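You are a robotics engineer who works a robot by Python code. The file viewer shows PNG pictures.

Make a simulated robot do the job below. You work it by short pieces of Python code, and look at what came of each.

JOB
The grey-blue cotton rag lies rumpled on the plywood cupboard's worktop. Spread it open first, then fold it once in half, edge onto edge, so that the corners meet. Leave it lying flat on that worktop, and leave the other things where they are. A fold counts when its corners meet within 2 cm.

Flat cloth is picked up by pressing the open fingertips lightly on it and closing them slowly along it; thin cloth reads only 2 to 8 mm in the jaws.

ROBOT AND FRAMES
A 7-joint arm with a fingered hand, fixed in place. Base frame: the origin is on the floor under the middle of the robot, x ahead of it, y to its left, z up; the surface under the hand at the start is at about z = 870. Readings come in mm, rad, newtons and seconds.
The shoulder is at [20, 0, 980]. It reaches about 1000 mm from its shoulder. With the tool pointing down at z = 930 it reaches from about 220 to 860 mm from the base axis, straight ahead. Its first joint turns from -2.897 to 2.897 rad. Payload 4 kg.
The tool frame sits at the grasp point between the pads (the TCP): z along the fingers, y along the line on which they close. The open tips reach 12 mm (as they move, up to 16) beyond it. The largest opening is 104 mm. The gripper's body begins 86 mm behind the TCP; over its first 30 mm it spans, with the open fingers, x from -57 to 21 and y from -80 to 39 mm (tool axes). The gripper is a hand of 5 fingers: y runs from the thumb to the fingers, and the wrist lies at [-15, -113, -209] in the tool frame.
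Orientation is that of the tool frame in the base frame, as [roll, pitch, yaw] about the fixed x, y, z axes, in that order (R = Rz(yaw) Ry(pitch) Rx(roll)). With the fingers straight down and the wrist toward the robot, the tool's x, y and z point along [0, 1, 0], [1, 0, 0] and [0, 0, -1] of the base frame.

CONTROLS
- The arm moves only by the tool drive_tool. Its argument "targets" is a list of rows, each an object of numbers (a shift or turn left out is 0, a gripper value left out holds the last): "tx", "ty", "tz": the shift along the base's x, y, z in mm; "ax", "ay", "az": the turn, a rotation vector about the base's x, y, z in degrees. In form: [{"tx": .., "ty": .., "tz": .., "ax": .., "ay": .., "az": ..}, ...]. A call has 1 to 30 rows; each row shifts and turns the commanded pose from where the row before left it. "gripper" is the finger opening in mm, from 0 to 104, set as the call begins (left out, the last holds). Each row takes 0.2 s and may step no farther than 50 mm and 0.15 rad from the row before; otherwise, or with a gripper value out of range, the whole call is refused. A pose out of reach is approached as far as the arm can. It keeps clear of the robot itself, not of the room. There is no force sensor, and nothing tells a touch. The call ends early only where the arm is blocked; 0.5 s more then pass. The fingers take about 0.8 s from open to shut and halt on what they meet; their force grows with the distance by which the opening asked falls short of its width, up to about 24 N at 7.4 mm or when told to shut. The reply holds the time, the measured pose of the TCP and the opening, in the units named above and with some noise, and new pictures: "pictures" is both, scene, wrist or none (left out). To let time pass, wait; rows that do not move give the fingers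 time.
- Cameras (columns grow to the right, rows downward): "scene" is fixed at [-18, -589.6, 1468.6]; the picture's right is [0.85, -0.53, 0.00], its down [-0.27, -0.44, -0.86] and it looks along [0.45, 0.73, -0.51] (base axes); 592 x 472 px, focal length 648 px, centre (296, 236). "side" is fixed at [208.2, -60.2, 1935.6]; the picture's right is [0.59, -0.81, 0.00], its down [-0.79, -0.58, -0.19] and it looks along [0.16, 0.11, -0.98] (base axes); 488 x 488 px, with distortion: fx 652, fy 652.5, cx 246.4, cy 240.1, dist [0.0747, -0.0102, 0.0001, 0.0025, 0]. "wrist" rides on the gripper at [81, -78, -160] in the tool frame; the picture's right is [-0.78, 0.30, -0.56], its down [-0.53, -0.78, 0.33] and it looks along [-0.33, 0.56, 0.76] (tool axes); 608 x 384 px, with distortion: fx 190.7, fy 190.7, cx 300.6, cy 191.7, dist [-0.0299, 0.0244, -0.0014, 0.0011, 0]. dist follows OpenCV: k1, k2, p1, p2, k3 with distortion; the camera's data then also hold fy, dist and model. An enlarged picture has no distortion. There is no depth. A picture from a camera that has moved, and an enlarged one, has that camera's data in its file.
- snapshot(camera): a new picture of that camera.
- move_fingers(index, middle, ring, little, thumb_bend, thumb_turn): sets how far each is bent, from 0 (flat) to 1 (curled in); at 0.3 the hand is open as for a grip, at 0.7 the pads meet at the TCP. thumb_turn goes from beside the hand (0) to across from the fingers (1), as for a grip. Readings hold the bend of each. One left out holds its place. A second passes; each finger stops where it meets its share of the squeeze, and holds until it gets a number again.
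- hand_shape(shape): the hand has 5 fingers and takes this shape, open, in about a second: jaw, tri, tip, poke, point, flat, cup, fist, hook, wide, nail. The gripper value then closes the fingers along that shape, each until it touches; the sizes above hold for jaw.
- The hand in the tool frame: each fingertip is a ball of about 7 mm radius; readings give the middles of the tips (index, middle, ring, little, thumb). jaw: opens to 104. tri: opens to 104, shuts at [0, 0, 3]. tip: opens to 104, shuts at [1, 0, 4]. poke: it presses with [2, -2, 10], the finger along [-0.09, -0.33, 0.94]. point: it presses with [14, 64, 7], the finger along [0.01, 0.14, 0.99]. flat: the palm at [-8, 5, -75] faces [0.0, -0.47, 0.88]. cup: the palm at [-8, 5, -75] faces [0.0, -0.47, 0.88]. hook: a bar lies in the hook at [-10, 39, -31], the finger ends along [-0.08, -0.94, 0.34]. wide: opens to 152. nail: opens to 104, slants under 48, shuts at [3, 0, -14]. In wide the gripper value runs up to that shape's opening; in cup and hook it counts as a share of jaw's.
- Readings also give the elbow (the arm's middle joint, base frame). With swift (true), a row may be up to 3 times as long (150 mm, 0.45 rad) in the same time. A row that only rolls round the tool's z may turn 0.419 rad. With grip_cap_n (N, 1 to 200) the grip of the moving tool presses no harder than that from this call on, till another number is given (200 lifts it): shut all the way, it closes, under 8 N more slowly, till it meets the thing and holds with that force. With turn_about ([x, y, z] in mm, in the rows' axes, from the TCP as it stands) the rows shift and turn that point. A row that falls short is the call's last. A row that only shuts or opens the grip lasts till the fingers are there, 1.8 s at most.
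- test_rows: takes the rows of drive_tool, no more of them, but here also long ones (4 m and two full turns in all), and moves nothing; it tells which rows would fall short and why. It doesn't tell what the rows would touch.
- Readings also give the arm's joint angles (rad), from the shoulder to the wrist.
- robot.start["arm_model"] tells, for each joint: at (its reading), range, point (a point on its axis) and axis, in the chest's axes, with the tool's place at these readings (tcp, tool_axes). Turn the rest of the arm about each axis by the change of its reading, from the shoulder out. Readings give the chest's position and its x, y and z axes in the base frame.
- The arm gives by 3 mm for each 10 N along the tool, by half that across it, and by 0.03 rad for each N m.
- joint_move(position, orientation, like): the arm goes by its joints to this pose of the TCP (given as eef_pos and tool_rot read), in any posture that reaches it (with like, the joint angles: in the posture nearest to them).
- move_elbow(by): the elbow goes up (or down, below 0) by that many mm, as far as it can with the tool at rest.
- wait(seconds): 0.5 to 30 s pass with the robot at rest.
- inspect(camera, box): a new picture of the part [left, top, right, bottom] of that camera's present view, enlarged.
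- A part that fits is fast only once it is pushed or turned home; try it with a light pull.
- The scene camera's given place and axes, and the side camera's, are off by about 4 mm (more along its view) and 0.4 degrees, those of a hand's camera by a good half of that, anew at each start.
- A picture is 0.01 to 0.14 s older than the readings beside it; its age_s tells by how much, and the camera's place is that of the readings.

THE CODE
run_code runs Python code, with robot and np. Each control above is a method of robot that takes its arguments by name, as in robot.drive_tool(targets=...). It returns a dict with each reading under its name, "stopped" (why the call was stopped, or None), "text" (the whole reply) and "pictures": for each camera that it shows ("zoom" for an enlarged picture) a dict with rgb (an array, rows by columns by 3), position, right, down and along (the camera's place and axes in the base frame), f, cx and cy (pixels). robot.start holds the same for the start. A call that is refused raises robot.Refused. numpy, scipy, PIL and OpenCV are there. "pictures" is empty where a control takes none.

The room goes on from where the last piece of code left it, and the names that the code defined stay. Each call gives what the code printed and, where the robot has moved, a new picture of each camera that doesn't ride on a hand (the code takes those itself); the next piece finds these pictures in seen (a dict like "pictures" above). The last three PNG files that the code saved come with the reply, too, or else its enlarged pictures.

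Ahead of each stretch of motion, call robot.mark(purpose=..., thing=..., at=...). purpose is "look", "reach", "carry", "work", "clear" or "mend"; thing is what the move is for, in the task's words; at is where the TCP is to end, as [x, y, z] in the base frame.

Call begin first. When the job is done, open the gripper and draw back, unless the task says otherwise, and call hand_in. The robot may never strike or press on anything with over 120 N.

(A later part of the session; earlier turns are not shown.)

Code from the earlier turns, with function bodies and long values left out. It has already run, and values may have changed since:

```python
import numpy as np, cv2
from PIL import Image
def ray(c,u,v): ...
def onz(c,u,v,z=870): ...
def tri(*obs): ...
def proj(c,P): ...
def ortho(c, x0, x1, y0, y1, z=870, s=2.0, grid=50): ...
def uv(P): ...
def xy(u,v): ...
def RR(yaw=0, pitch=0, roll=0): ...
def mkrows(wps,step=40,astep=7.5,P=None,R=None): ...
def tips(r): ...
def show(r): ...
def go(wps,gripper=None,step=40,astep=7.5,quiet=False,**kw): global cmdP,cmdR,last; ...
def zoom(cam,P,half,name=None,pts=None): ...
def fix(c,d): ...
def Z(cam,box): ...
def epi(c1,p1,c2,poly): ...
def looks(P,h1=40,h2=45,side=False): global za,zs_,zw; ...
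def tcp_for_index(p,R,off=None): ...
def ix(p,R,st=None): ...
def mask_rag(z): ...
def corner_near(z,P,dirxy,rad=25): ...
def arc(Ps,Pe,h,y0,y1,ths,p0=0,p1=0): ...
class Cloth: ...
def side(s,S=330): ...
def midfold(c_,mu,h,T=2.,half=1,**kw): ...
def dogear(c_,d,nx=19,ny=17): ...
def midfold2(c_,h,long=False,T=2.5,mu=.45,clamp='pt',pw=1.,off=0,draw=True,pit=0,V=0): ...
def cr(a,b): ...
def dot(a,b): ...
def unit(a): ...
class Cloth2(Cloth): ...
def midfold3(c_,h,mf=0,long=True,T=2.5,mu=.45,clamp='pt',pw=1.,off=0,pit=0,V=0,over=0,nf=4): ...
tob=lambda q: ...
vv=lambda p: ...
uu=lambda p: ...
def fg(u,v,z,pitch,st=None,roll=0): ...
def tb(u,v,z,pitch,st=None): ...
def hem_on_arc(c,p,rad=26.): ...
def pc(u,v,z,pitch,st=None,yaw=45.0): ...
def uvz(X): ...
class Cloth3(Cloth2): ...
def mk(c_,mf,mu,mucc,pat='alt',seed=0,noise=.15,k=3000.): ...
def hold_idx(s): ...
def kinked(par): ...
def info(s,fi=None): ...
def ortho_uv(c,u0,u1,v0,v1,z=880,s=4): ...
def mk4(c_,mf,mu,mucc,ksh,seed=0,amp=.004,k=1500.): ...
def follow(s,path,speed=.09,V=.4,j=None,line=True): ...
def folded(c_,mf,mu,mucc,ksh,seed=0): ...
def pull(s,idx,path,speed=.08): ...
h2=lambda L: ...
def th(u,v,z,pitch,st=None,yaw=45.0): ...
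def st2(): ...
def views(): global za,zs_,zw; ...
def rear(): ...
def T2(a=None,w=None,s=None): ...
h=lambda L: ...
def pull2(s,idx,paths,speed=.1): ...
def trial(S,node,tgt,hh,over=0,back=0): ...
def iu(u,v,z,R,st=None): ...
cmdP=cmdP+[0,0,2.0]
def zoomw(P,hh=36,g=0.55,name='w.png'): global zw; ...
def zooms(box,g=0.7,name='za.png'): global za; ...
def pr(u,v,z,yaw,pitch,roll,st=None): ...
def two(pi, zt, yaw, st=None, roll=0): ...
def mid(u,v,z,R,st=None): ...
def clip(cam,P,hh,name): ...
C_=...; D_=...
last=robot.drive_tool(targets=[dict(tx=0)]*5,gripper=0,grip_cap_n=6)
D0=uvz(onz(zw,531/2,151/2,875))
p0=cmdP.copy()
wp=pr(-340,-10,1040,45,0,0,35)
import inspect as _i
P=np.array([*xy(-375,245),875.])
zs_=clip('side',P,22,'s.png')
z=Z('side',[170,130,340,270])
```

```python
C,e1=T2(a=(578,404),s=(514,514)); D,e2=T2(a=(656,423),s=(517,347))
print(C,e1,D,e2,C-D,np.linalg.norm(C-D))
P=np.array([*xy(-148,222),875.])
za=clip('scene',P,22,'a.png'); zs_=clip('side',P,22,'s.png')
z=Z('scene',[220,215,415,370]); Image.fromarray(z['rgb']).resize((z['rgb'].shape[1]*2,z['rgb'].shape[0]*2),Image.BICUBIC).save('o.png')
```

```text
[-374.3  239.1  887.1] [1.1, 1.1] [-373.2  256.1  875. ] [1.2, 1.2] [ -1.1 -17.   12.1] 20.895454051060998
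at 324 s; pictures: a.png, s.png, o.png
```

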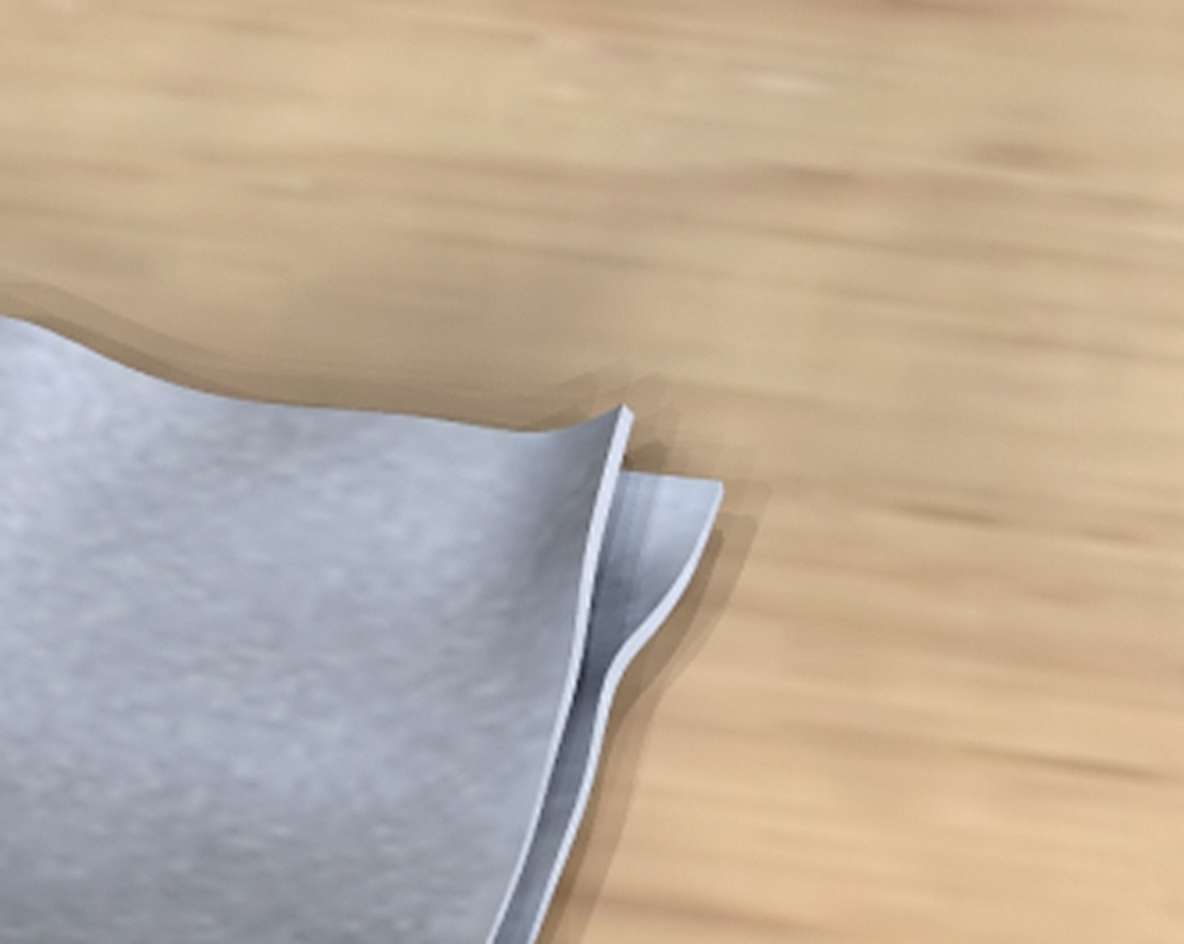

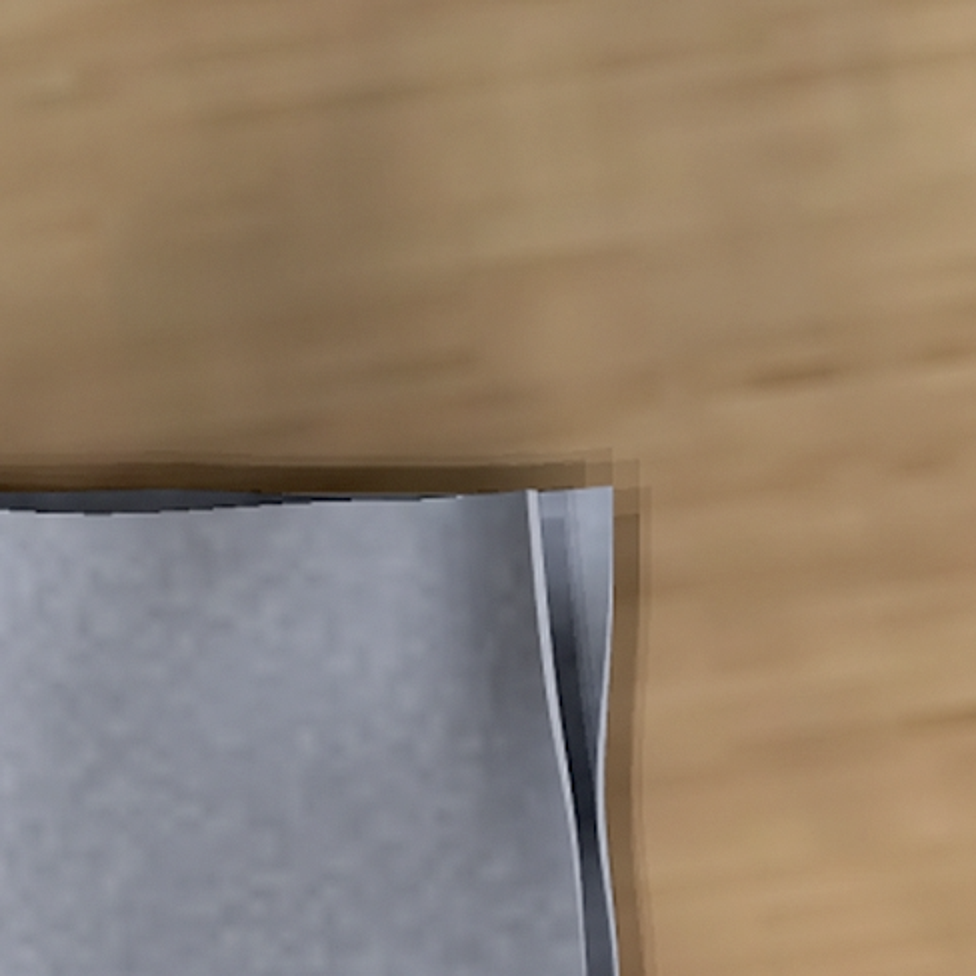

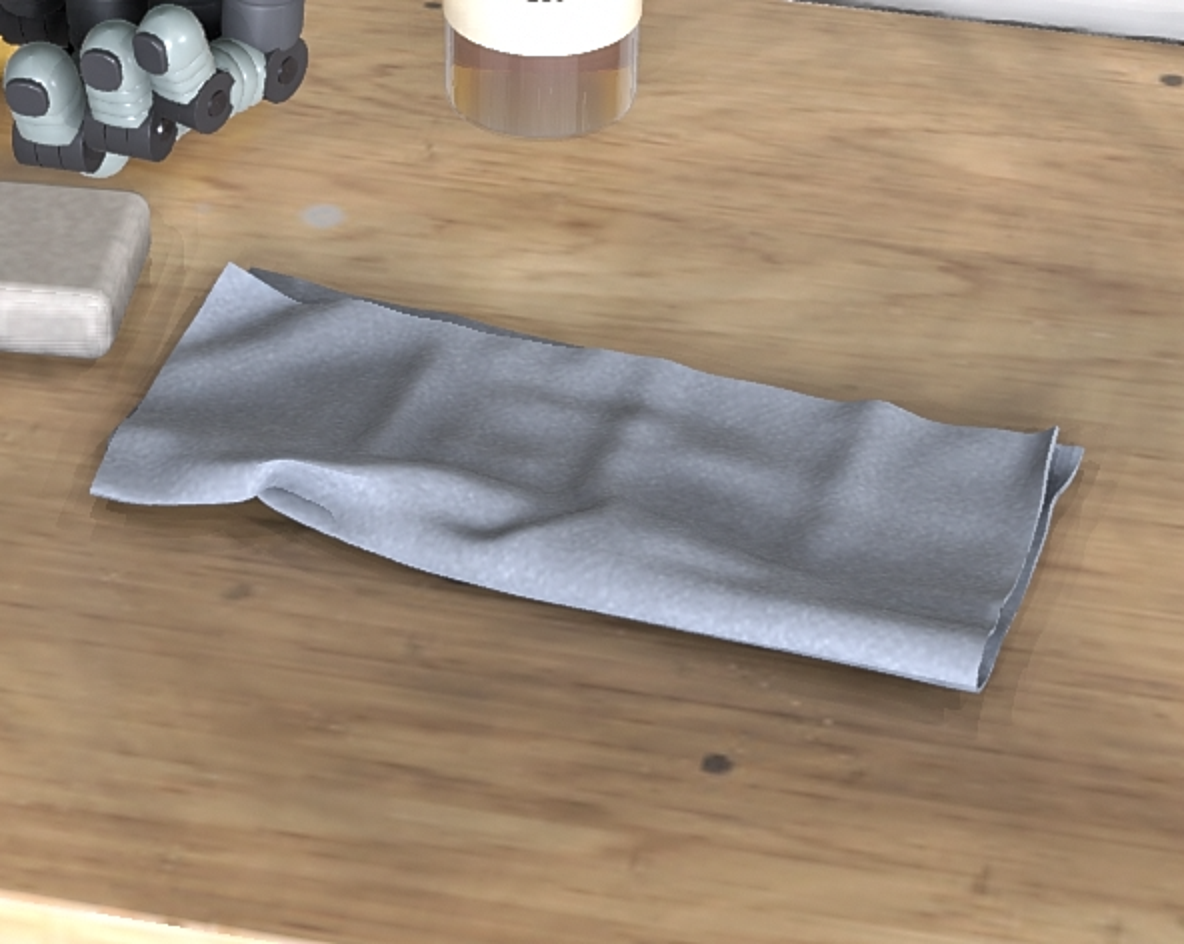

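```python
B,e1=T2(a=(626,405),s=(532,490)); A,e2=T2(a=(722,483),s=(612,487))
print(B,e1,A,e2,B-A,np.linalg.norm(B-A))
import linecache
ks=[k for k in linecache.cache if k.startswith('<')]
print(ks[-20:], two.__code__.co_filename)
```

```text
[-146.9  219.5  884.2] [0.4, 0.4] [-139.6  220.8  877.6] [0.3, 0.3] [-7.3 -1.3  6.6] 9.92673158698272
[] code153
at 324 s; pictures: none, as the robot has not moved
```

```python
P=np.array([*xy(-345,150),880.])
za=clip('scene',P,30,'a.png'); zs_=clip('side',P,32,'s.png'); zw=clip('wrist',P,26,'w.png')
```

```text
at 328 s; pictures: a.png, s.png, w.png
```

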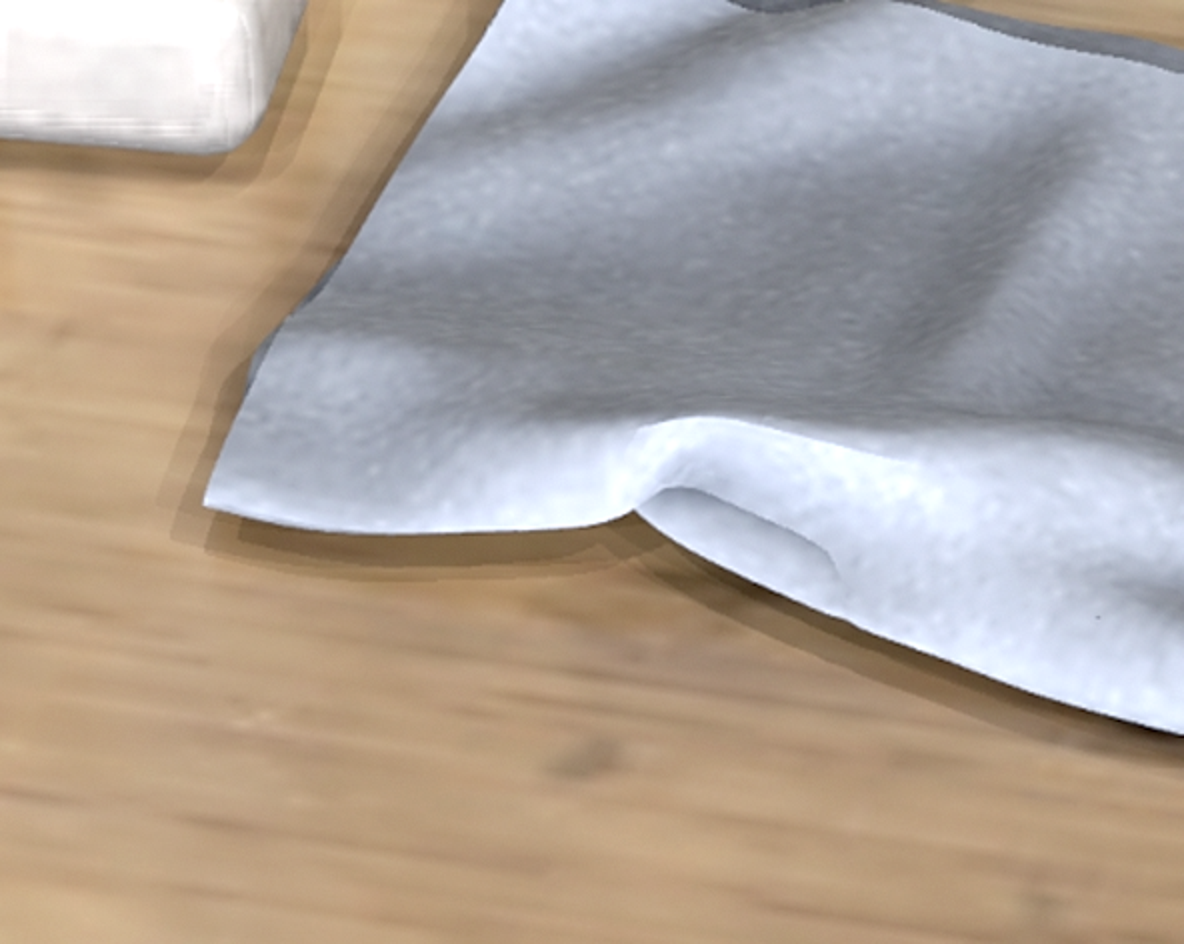

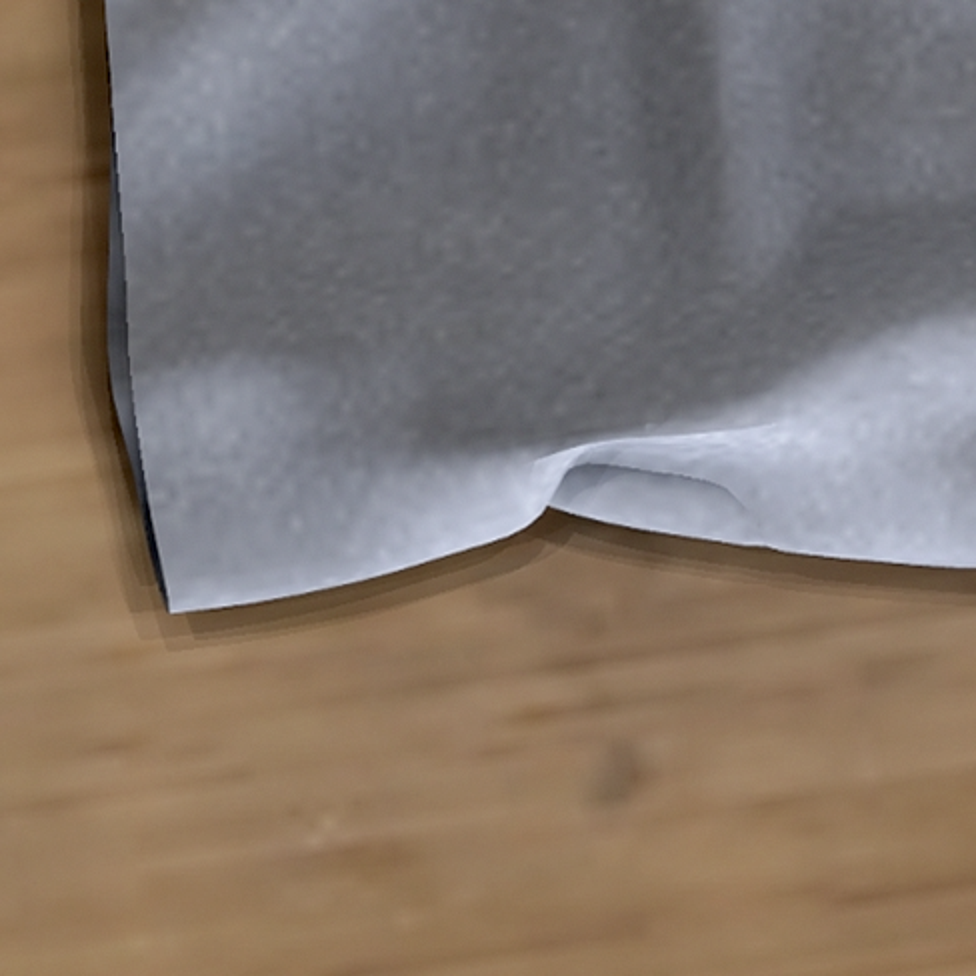

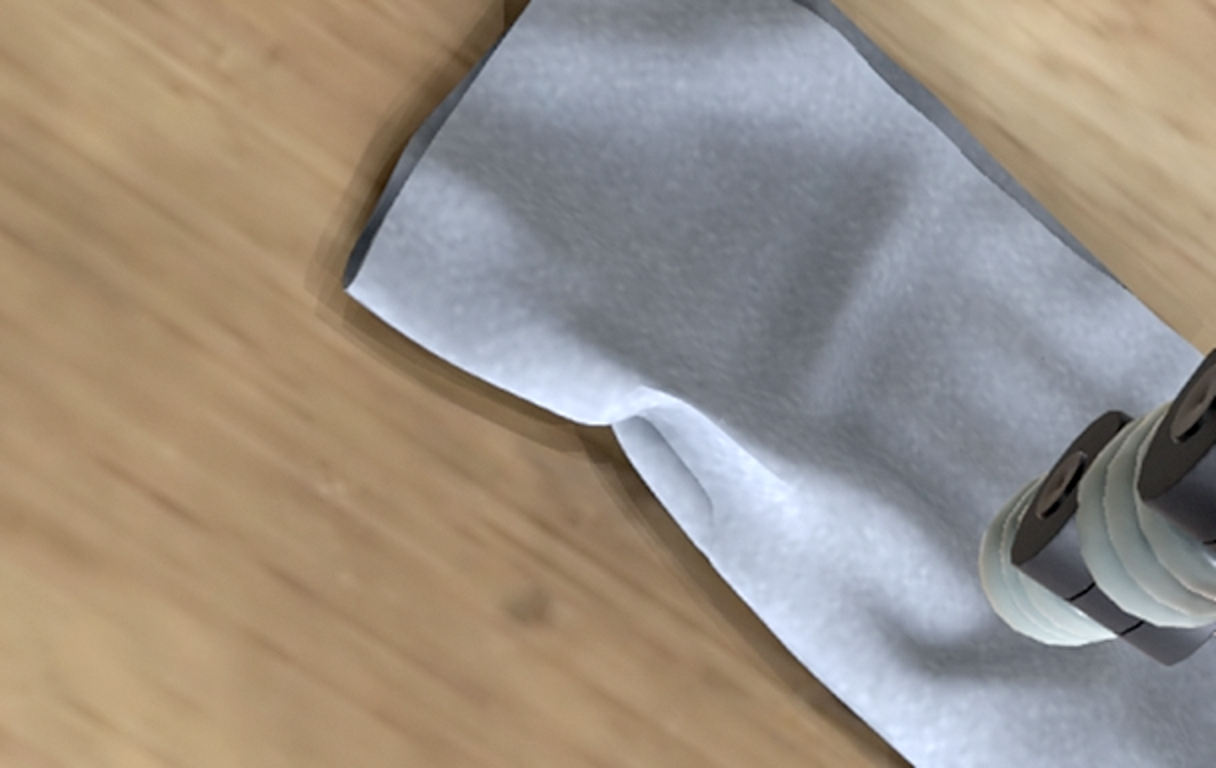

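```python
P=np.array([*xy(-372,195),880.])
za=clip('scene',P,27,'a.png'); zs_=clip('side',P,40,'s.png'); zw=clip('wrist',P,24,'w.png')
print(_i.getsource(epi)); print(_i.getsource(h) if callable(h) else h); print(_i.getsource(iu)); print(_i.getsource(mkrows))
```

```text
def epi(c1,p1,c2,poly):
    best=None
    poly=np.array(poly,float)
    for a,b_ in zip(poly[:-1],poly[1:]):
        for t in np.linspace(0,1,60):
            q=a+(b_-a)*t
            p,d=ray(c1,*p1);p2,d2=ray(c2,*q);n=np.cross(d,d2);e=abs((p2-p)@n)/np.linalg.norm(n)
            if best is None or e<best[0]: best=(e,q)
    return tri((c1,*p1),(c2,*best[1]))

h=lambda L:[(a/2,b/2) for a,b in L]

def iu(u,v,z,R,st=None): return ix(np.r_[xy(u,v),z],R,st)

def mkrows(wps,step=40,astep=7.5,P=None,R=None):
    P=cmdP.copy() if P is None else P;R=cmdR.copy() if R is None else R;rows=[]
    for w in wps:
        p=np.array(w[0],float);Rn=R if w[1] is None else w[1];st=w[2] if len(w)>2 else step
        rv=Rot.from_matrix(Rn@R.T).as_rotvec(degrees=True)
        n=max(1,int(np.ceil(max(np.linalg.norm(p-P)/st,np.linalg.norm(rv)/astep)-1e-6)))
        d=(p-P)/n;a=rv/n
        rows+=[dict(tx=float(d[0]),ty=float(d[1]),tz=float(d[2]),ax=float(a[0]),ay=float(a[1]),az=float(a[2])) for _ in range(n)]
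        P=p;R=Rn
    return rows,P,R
at 333 s; pictures: a.png, s.png, w.png
```

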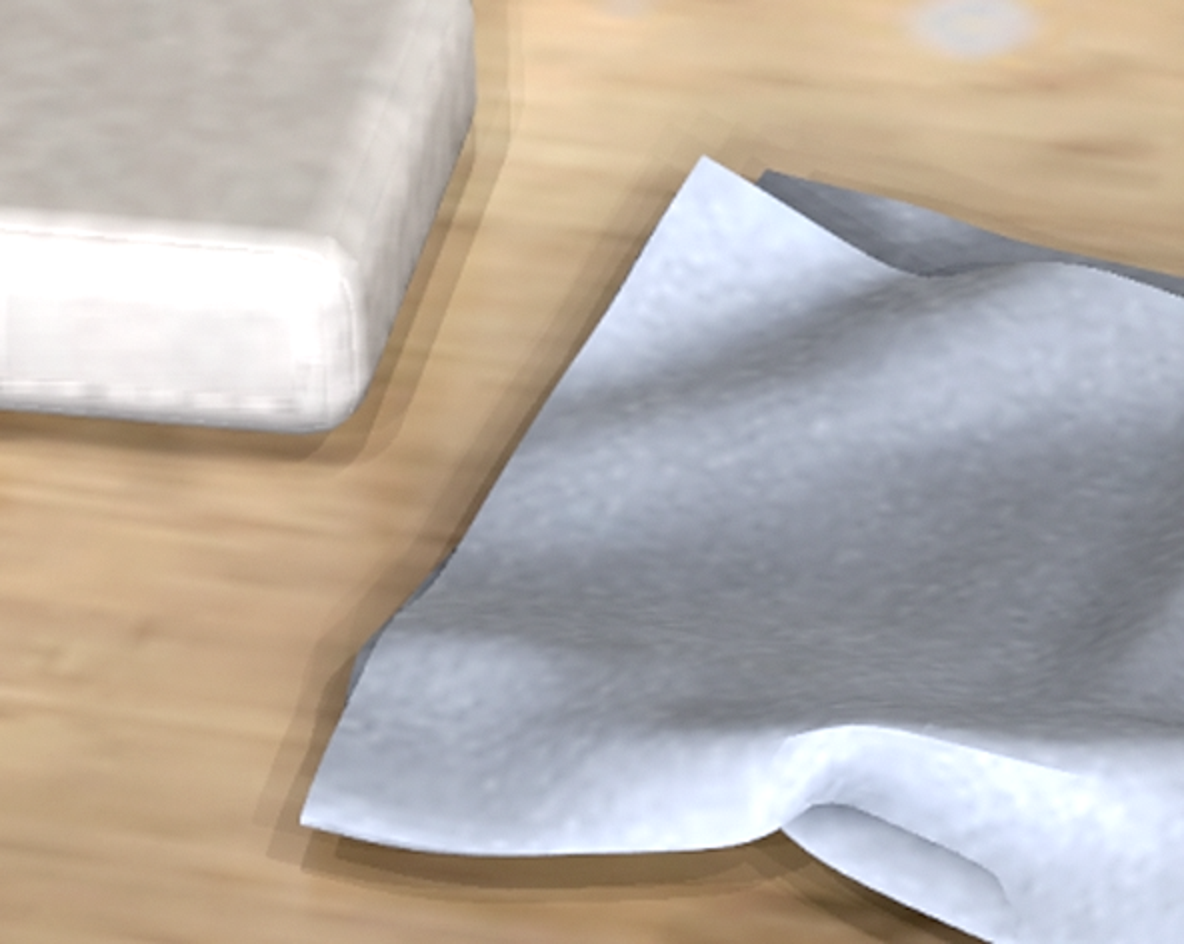

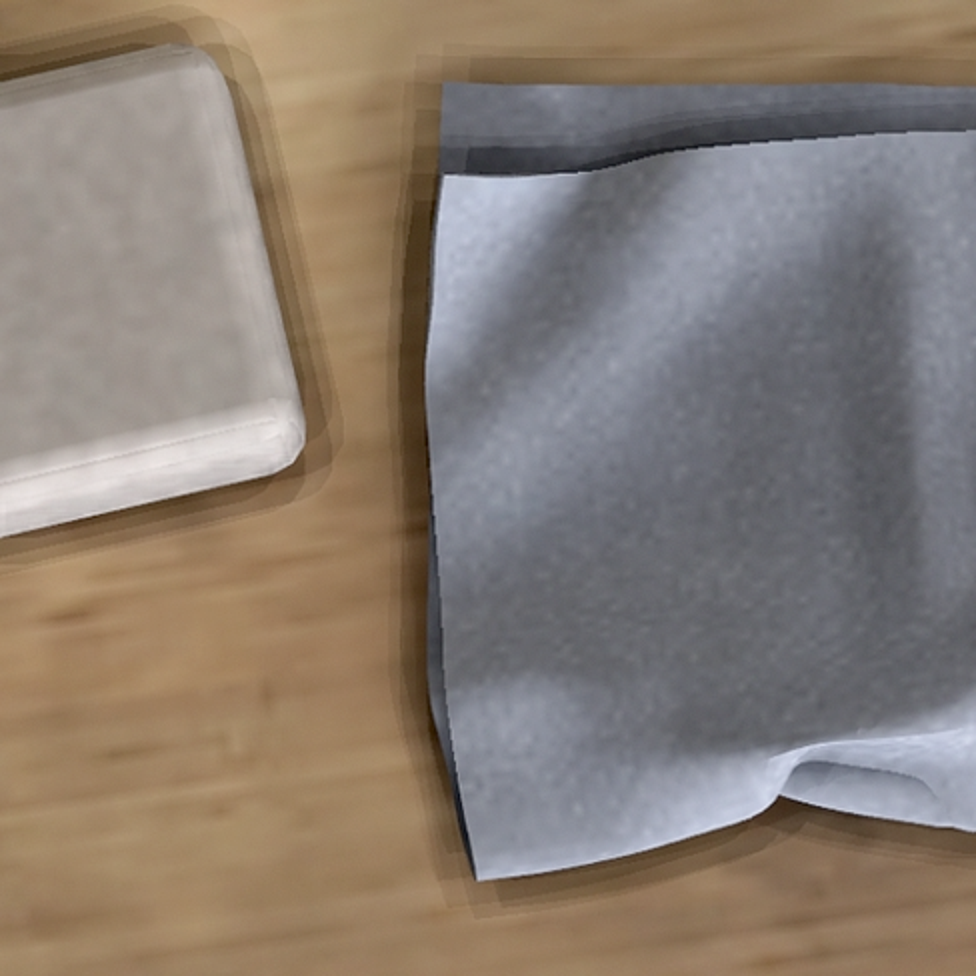

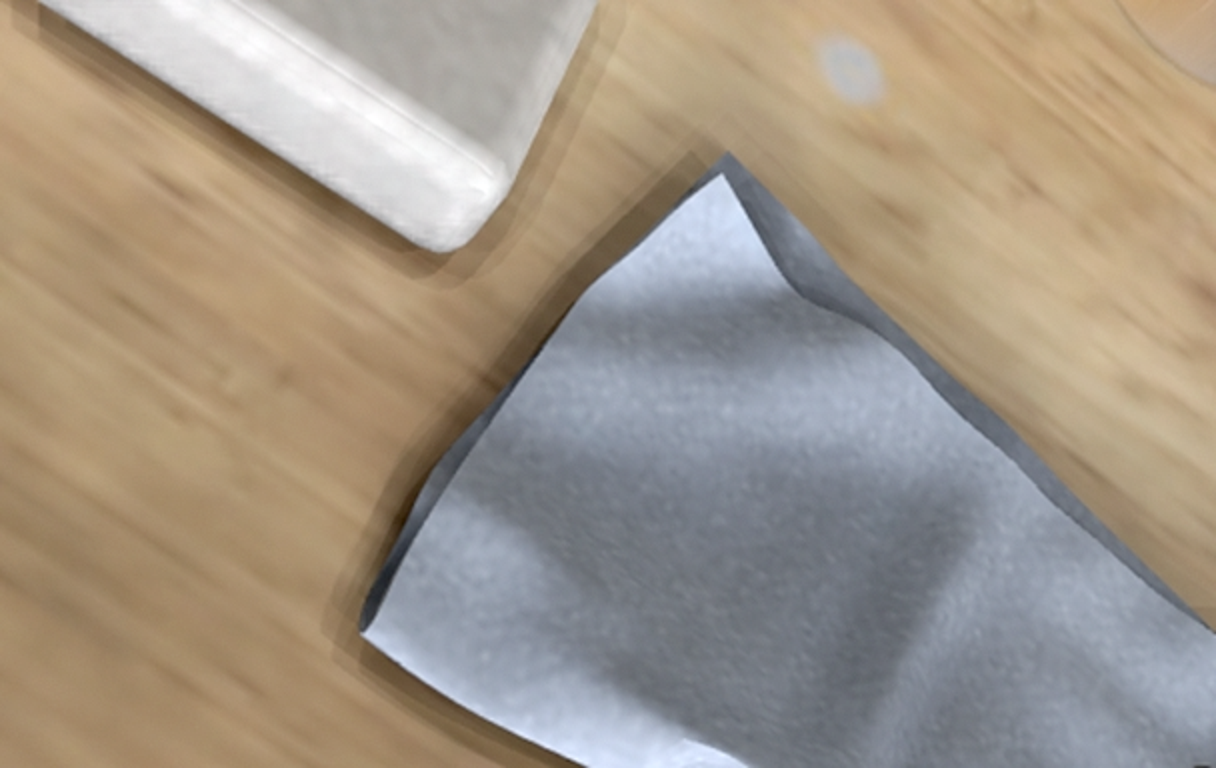

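```python
print('L',T2((302,823),None,(477,880)),T2((302,823),(364,632),None))
print('C',T2((704,155),None,(443,175)),T2((704,155),(723,174),None))
print('D',T2((768,169),None,(443,83)),T2((768,169),(729,152),None))
hs=h([(302,823),(347,707),(372,645),(400,612),(440,572),(457,547),(500,472),(560,380),(610,305),(640,250),(704,155)])
for p in h([(470,840),(460,790),(452,735),(447,680),(441,600),(435,520),(429,440),(427,370),(433,300),(436,240)]):
    X,e=epi(zs_,p,za,hs);print('side',p,np.round(uvz(X),1),e)
for p in h([(385,598),(410,548),(440,497),(480,435),(520,378),(560,322),(590,286),(640,243),(680,207)]):
    X,e=epi(zw,p,za,hs);print('wrist',p,np.round(uvz(X),1),e)
hs2=h([(704,155),(780,198),(850,243),(900,269),(930,275),(980,268),(1040,262),(1100,269),(1184,296)])
for p in h([(480,176),(540,175),(590,170),(630,161),(680,149),(760,141)]):
    X,e=epi(zs_,p,za,hs2);print('hem',p,np.round(uvz(X),1),e)
for p in [(443,83),(560,84),(680,84),(800,85),(970,85)]: print('bot',np.round(uvz(onz(zs_,p[0]/2,p[1]/2,875)),1))
print('kink top',T2((850,727),None,(830,745)),'notch',T2((783,828),None,(779,797)))
```

```text
L (array([-382.7,  142.9,  875.6]), [1.0, 1.0]) (array([-383.9,  141. ,  875.7]), [1.1, 1.1])
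C (array([-374.1,  238.8,  887.3]), [1.1, 1.1]) (array([-375.6,  236.8,  886.6]), [1.6, 1.6])
D (array([-373.2,  255.8,  875.3]), [1.1, 1.1]) (array([-374.8,  254. ,  874.3]), [1.7, 1.7])
side (235.0, 420.0) [-381.6  147.3  882.3] [0.0, 0.0]
side (230.0, 395.0) [-382.1  154.3  883. ] [0.0, 0.0]
side (226.0, 367.5) [-382.1  162.   883.1] [0.0, 0.0]
side (223.5, 340.0) [-382.   170.1  881.4] [0.0, 0.0]
side (220.5, 300.0) [-381.5  181.8  879.7] [0.0, 0.0]
side (217.5, 260.0) [-380.8  192.7  880.8] [0.0, 0.0]
side (214.5, 220.0) [-380.1  204.   880.9] [0.0, 0.0]
side (213.5, 185.0) [-379.1  213.6  881.8] [0.0, 0.0]
side (216.5, 150.0) [-376.8  222.1  885.9] [0.0, 0.0]
side (218.0, 120.0) [-375.2  229.9  888. ] [0.0, 0.0]
wrist (192.5, 299.0) [-384.5  147.2  874.4] [0.0, 0.0]
wrist (205.0, 274.0) [-385.2  155.9  874.7] [0.0, 0.0]
wrist (220.0, 248.5) [-385.5  164.6  876.2] [0.0, 0.0]
wrist (240.0, 217.5) [-385.2  178.3  875. ] [0.0, 0.0]
wrist (260.0, 189.0) [-384.4  191.9  873.6] [0.0, 0.0]
wrist (280.0, 161.0) [-383.8  204.1  874.2] [0.0, 0.0]
wrist (295.0, 143.0) [-383.   212.2  875.1] [0.0, 0.0]
wrist (320.0, 121.5) [-380.6  221.6  878.4] [0.0, 0.0]
wrist (340.0, 103.5) [-378.7  228.8  881.9] [0.0, 0.0]
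hem (240.0, 88.0) [-368.3  239.7  882.8] [0.0, 0.0]
hem (270.0, 87.5) [-360.4  240.2  877.8] [0.0, 0.0]
hem (295.0, 85.0) [-353.5  240.6  875.7] [0.0, 0.0]
hem (315.0, 80.5) [-347.8  240.5  877.5] [0.0, 0.0]
hem (340.0, 74.5) [-340.7  240.9  878.7] [0.0, 0.0]
hem (380.0, 70.5) [-329.6  240.8  877.2] [0.0, 0.0]
bot [-372.1  256.3  875. ]
bot [-356.   253.8  875. ]
bot [-339.5  251.3  875. ]
bot [-323.   248.8  875. ]
bot [-299.7  245.4  875. ]
kink top (array([-333.4,  151.1,  888.9]), [1.9, 1.9]) notch (array([-340.1,  147.7,  879. ]), [0.6, 0.6])
at 333 s; pictures: none, as the robot has not moved
```

```python
print(C_,D_,C_-D_,D0)
import glob,os
print([(f,Image.open(f).size) for f in sorted(glob.glob('*.png'),key=os.path.getmtime)])
Image.open('z0.png').save('p1.png');Image.open('w0.png').save('p2.png');Image.open('za.png').save('p3.png')
```

```text
[-373.5  216.   883.2] [-375.5  233.2  874. ] [  2.  -17.2   9.2] (-377.2, 231.8, 875.0)
[('z3.png', (608, 384)), ('z2.png', (592, 472)), ('z1.png', (488, 488)), ('za0.png', (592, 472)), ('sim.png', (990, 742)), ('k.png', (1184, 944)), ('wa.png', (1216, 768)), ('m.png', (1320, 330)), ('z0.png', (1184, 944)), ('w0.png', (1216, 768)), ('za.png', (1184, 944)), ('zb.png', (976, 976)), ('o.png', (1184, 944)), ('a.png', (1184, 944)), ('s.png', (976, 976)), ('w.png', (1216, 768))]
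at 333 s; pictures: p1.png, p2.png, p3.png
```

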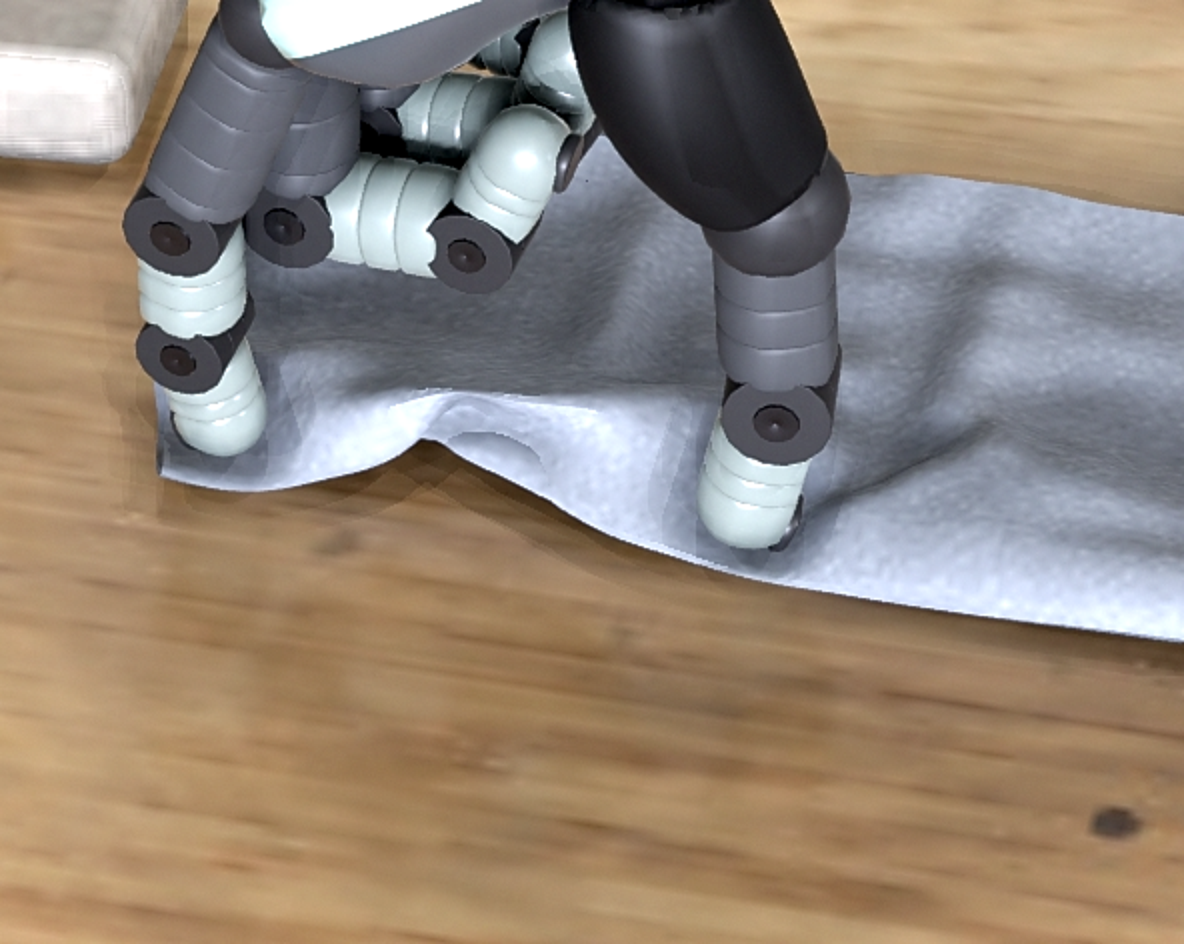

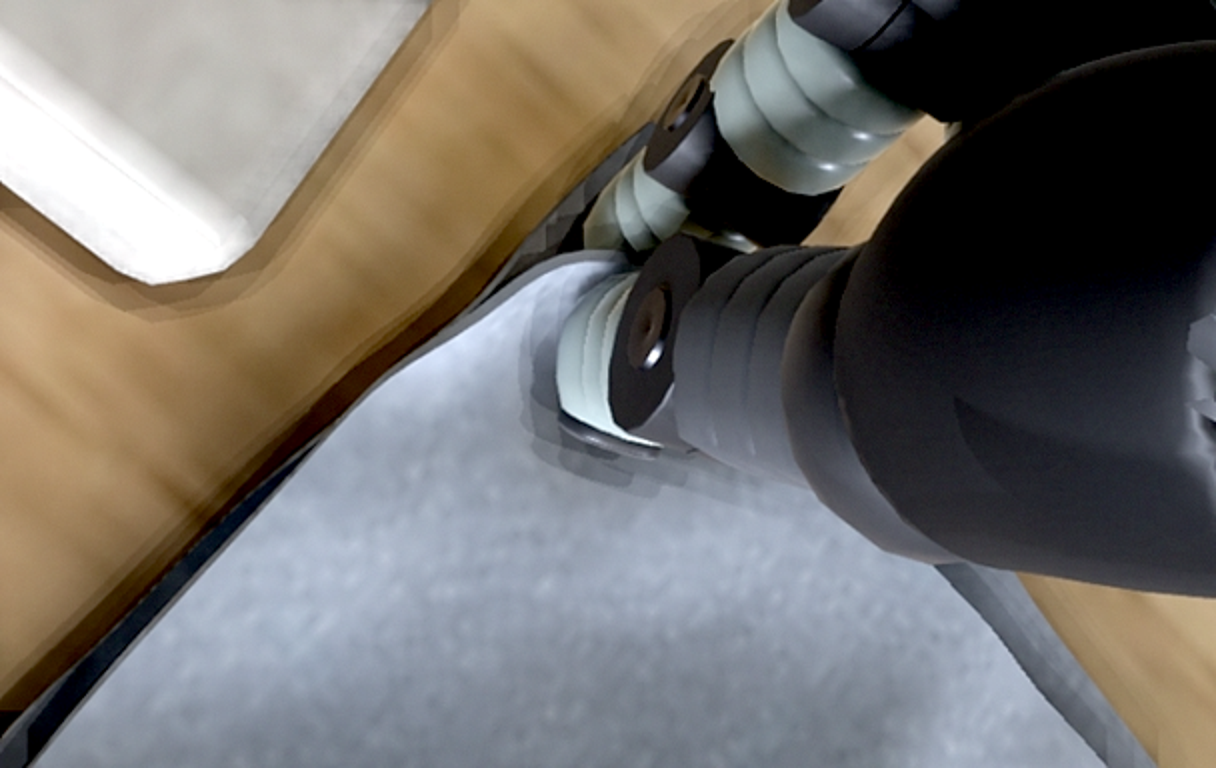

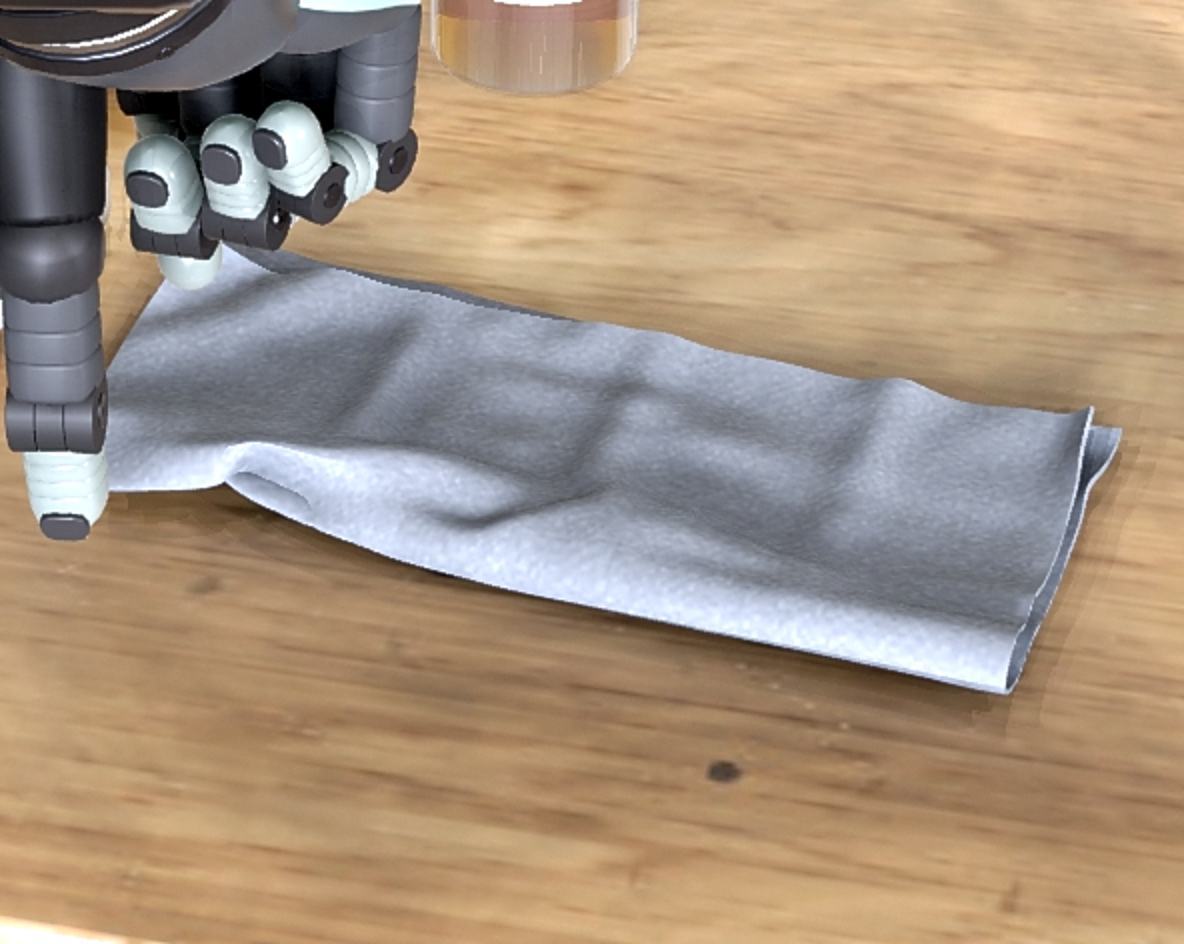

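```python
Image.open('k.png').save('p1.png');Image.open('wa.png').save('p2.png')
ims=[Image.open(f).convert('RGB') for f in ('z1.png','z2.png','za0.png','z3.png')]
M=Image.new('RGB',(1200,980))
for im,p in zip(ims,[(0,0),(600,0),(0,495),(592,495)]): M.paste(im,p)
M.save('p3.png')
```

```text
at 333 s; pictures: p1.png, p2.png, p3.png
```

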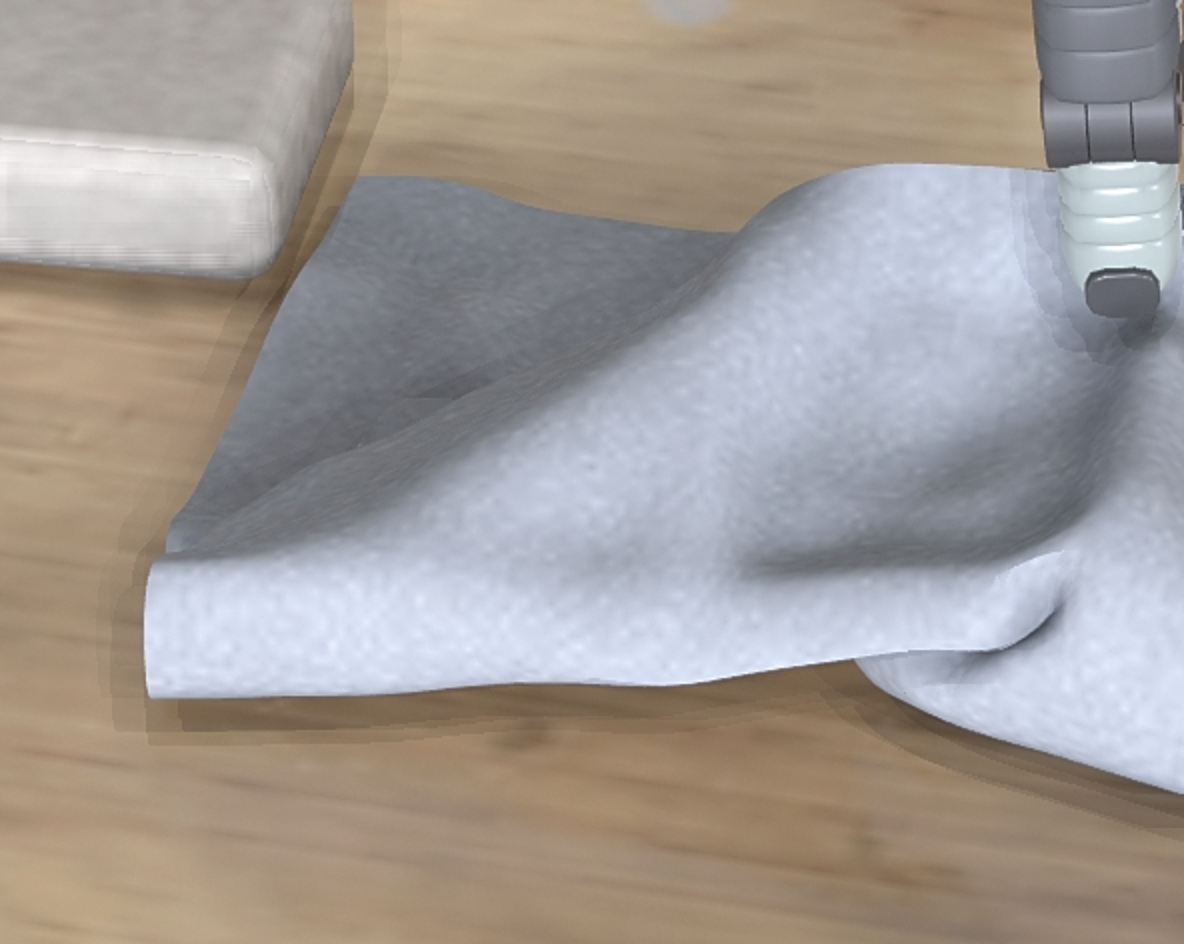

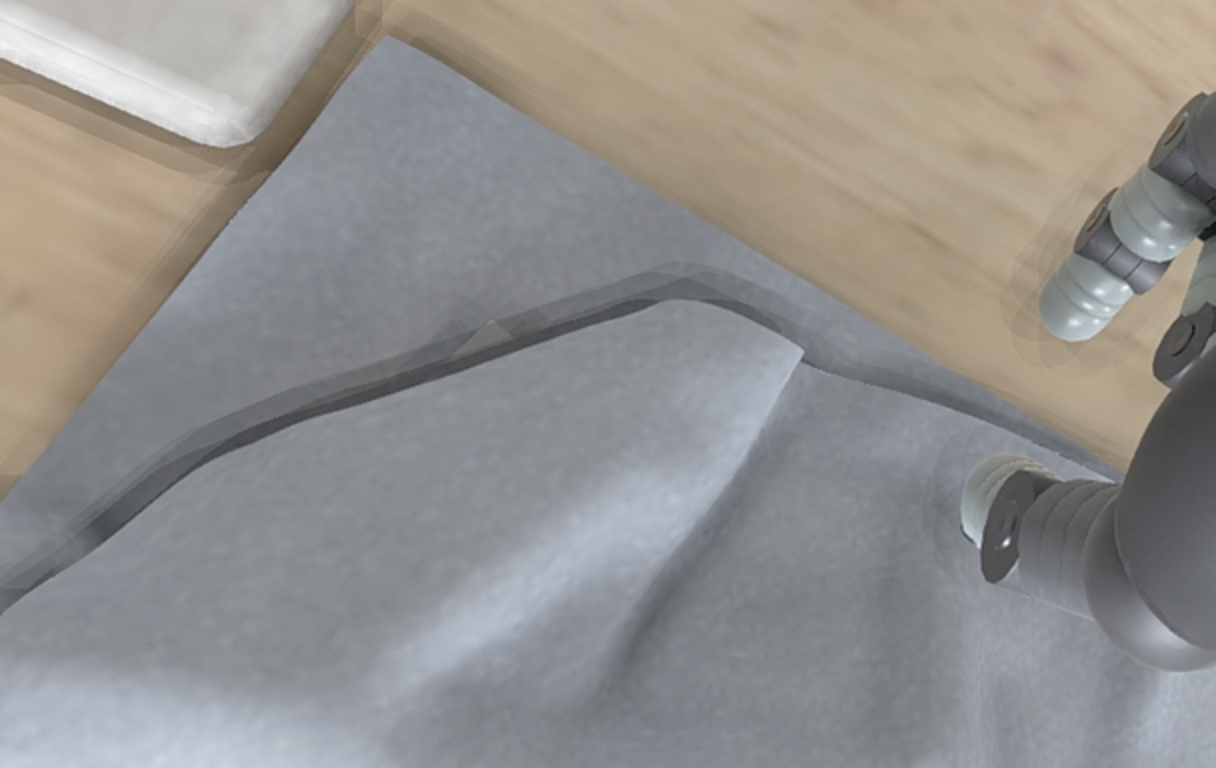

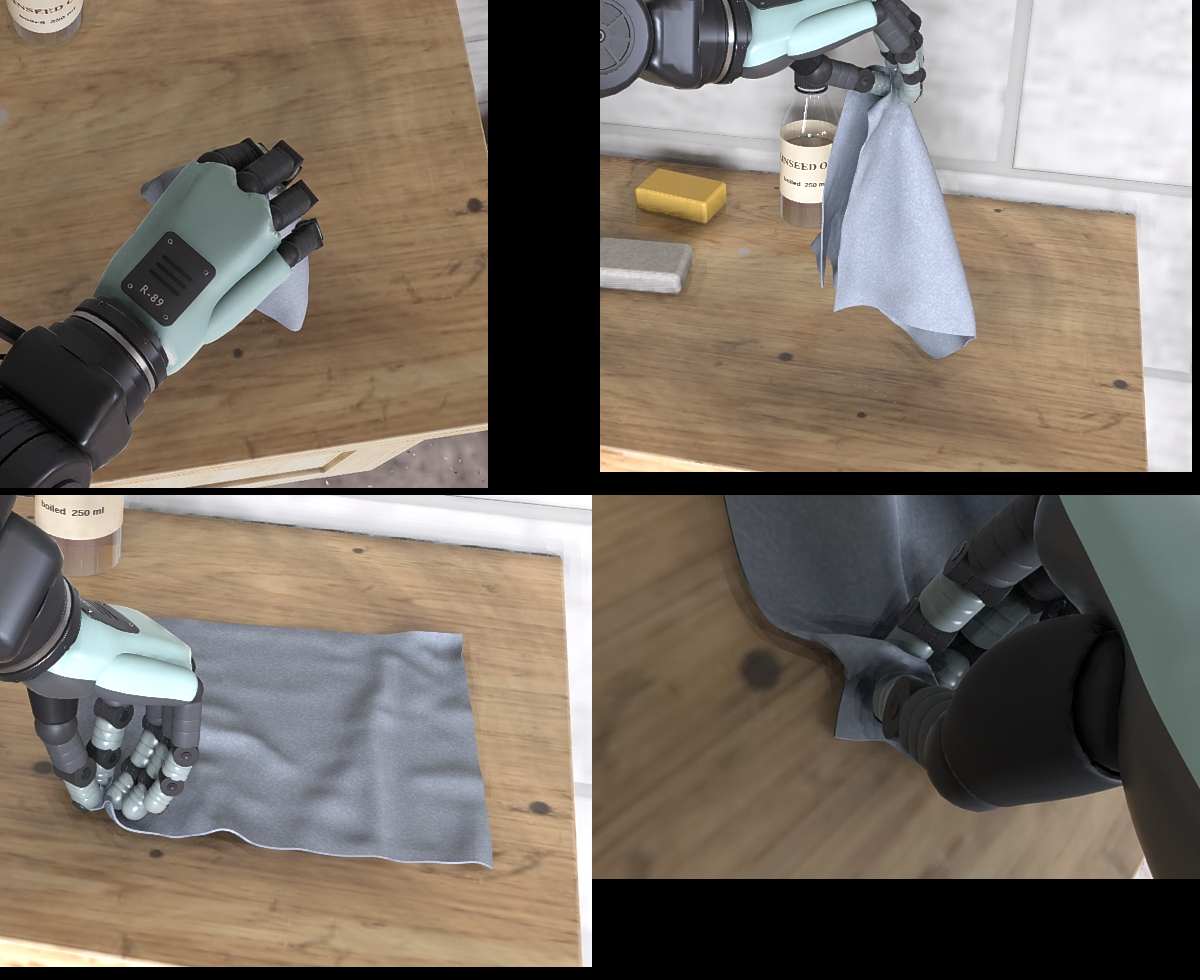

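```python
print('block',[np.round(uvz(onz(zs_,a/2,b/2,892)),1) for a,b in [(290,410),(208,58)]],T2((335,240),None,(283,405)))
wp=[pr(-350,150,955,68,0,0,40),pr(-362,226,906,88,0,0,24)]
rows,_,_=mkrows(wp);print(len(rows),robot.test_rows(targets=rows)['text'][:200])
robot.mark(purpose='mend',thing='rag',at=wp[-1][0].round().tolist())
go(wp,gripper=18,quiet=True);st2();print(last['joint angles'],last['elbow'])
P=np.array([*xy(-368,232),888.])
za=clip('scene',P,24,'a.png'); zw=clip('wrist',P,36,'w.png')
```

```text
block [array([-397.6,  207.8,  892. ]), array([-402.6,  258.9,  892. ])] (array([-399.8,  207.7,  893.4]), [1.5, 1.5])
9 every row is in reach
fingertips at the last pose, as now bent (base frame): [[412.0, 247.0, 907.0], [420.0, 188.0, 957.0], [436.0, 185.0, 966.0], [447.0, 183.0, 972.0], [409.0, 134.0, 909.0]]
index [-373.3  236.1  907. ] thumb [-352.2  214.2  906.7] bend [0.64, 0.93, 0.95, 0.96, 0.63, 1.0] tool [0.2, 14.8, 2.7] [0.2, -15.7, 3.0] w 18.4 t 337.1
[0.236, 0.311, 0.499, 1.932, -2.494, -0.866, 1.422] [133.7, -28.2, 1341.6]
at 337 s; pictures: scene, side, a.png, w.png
```

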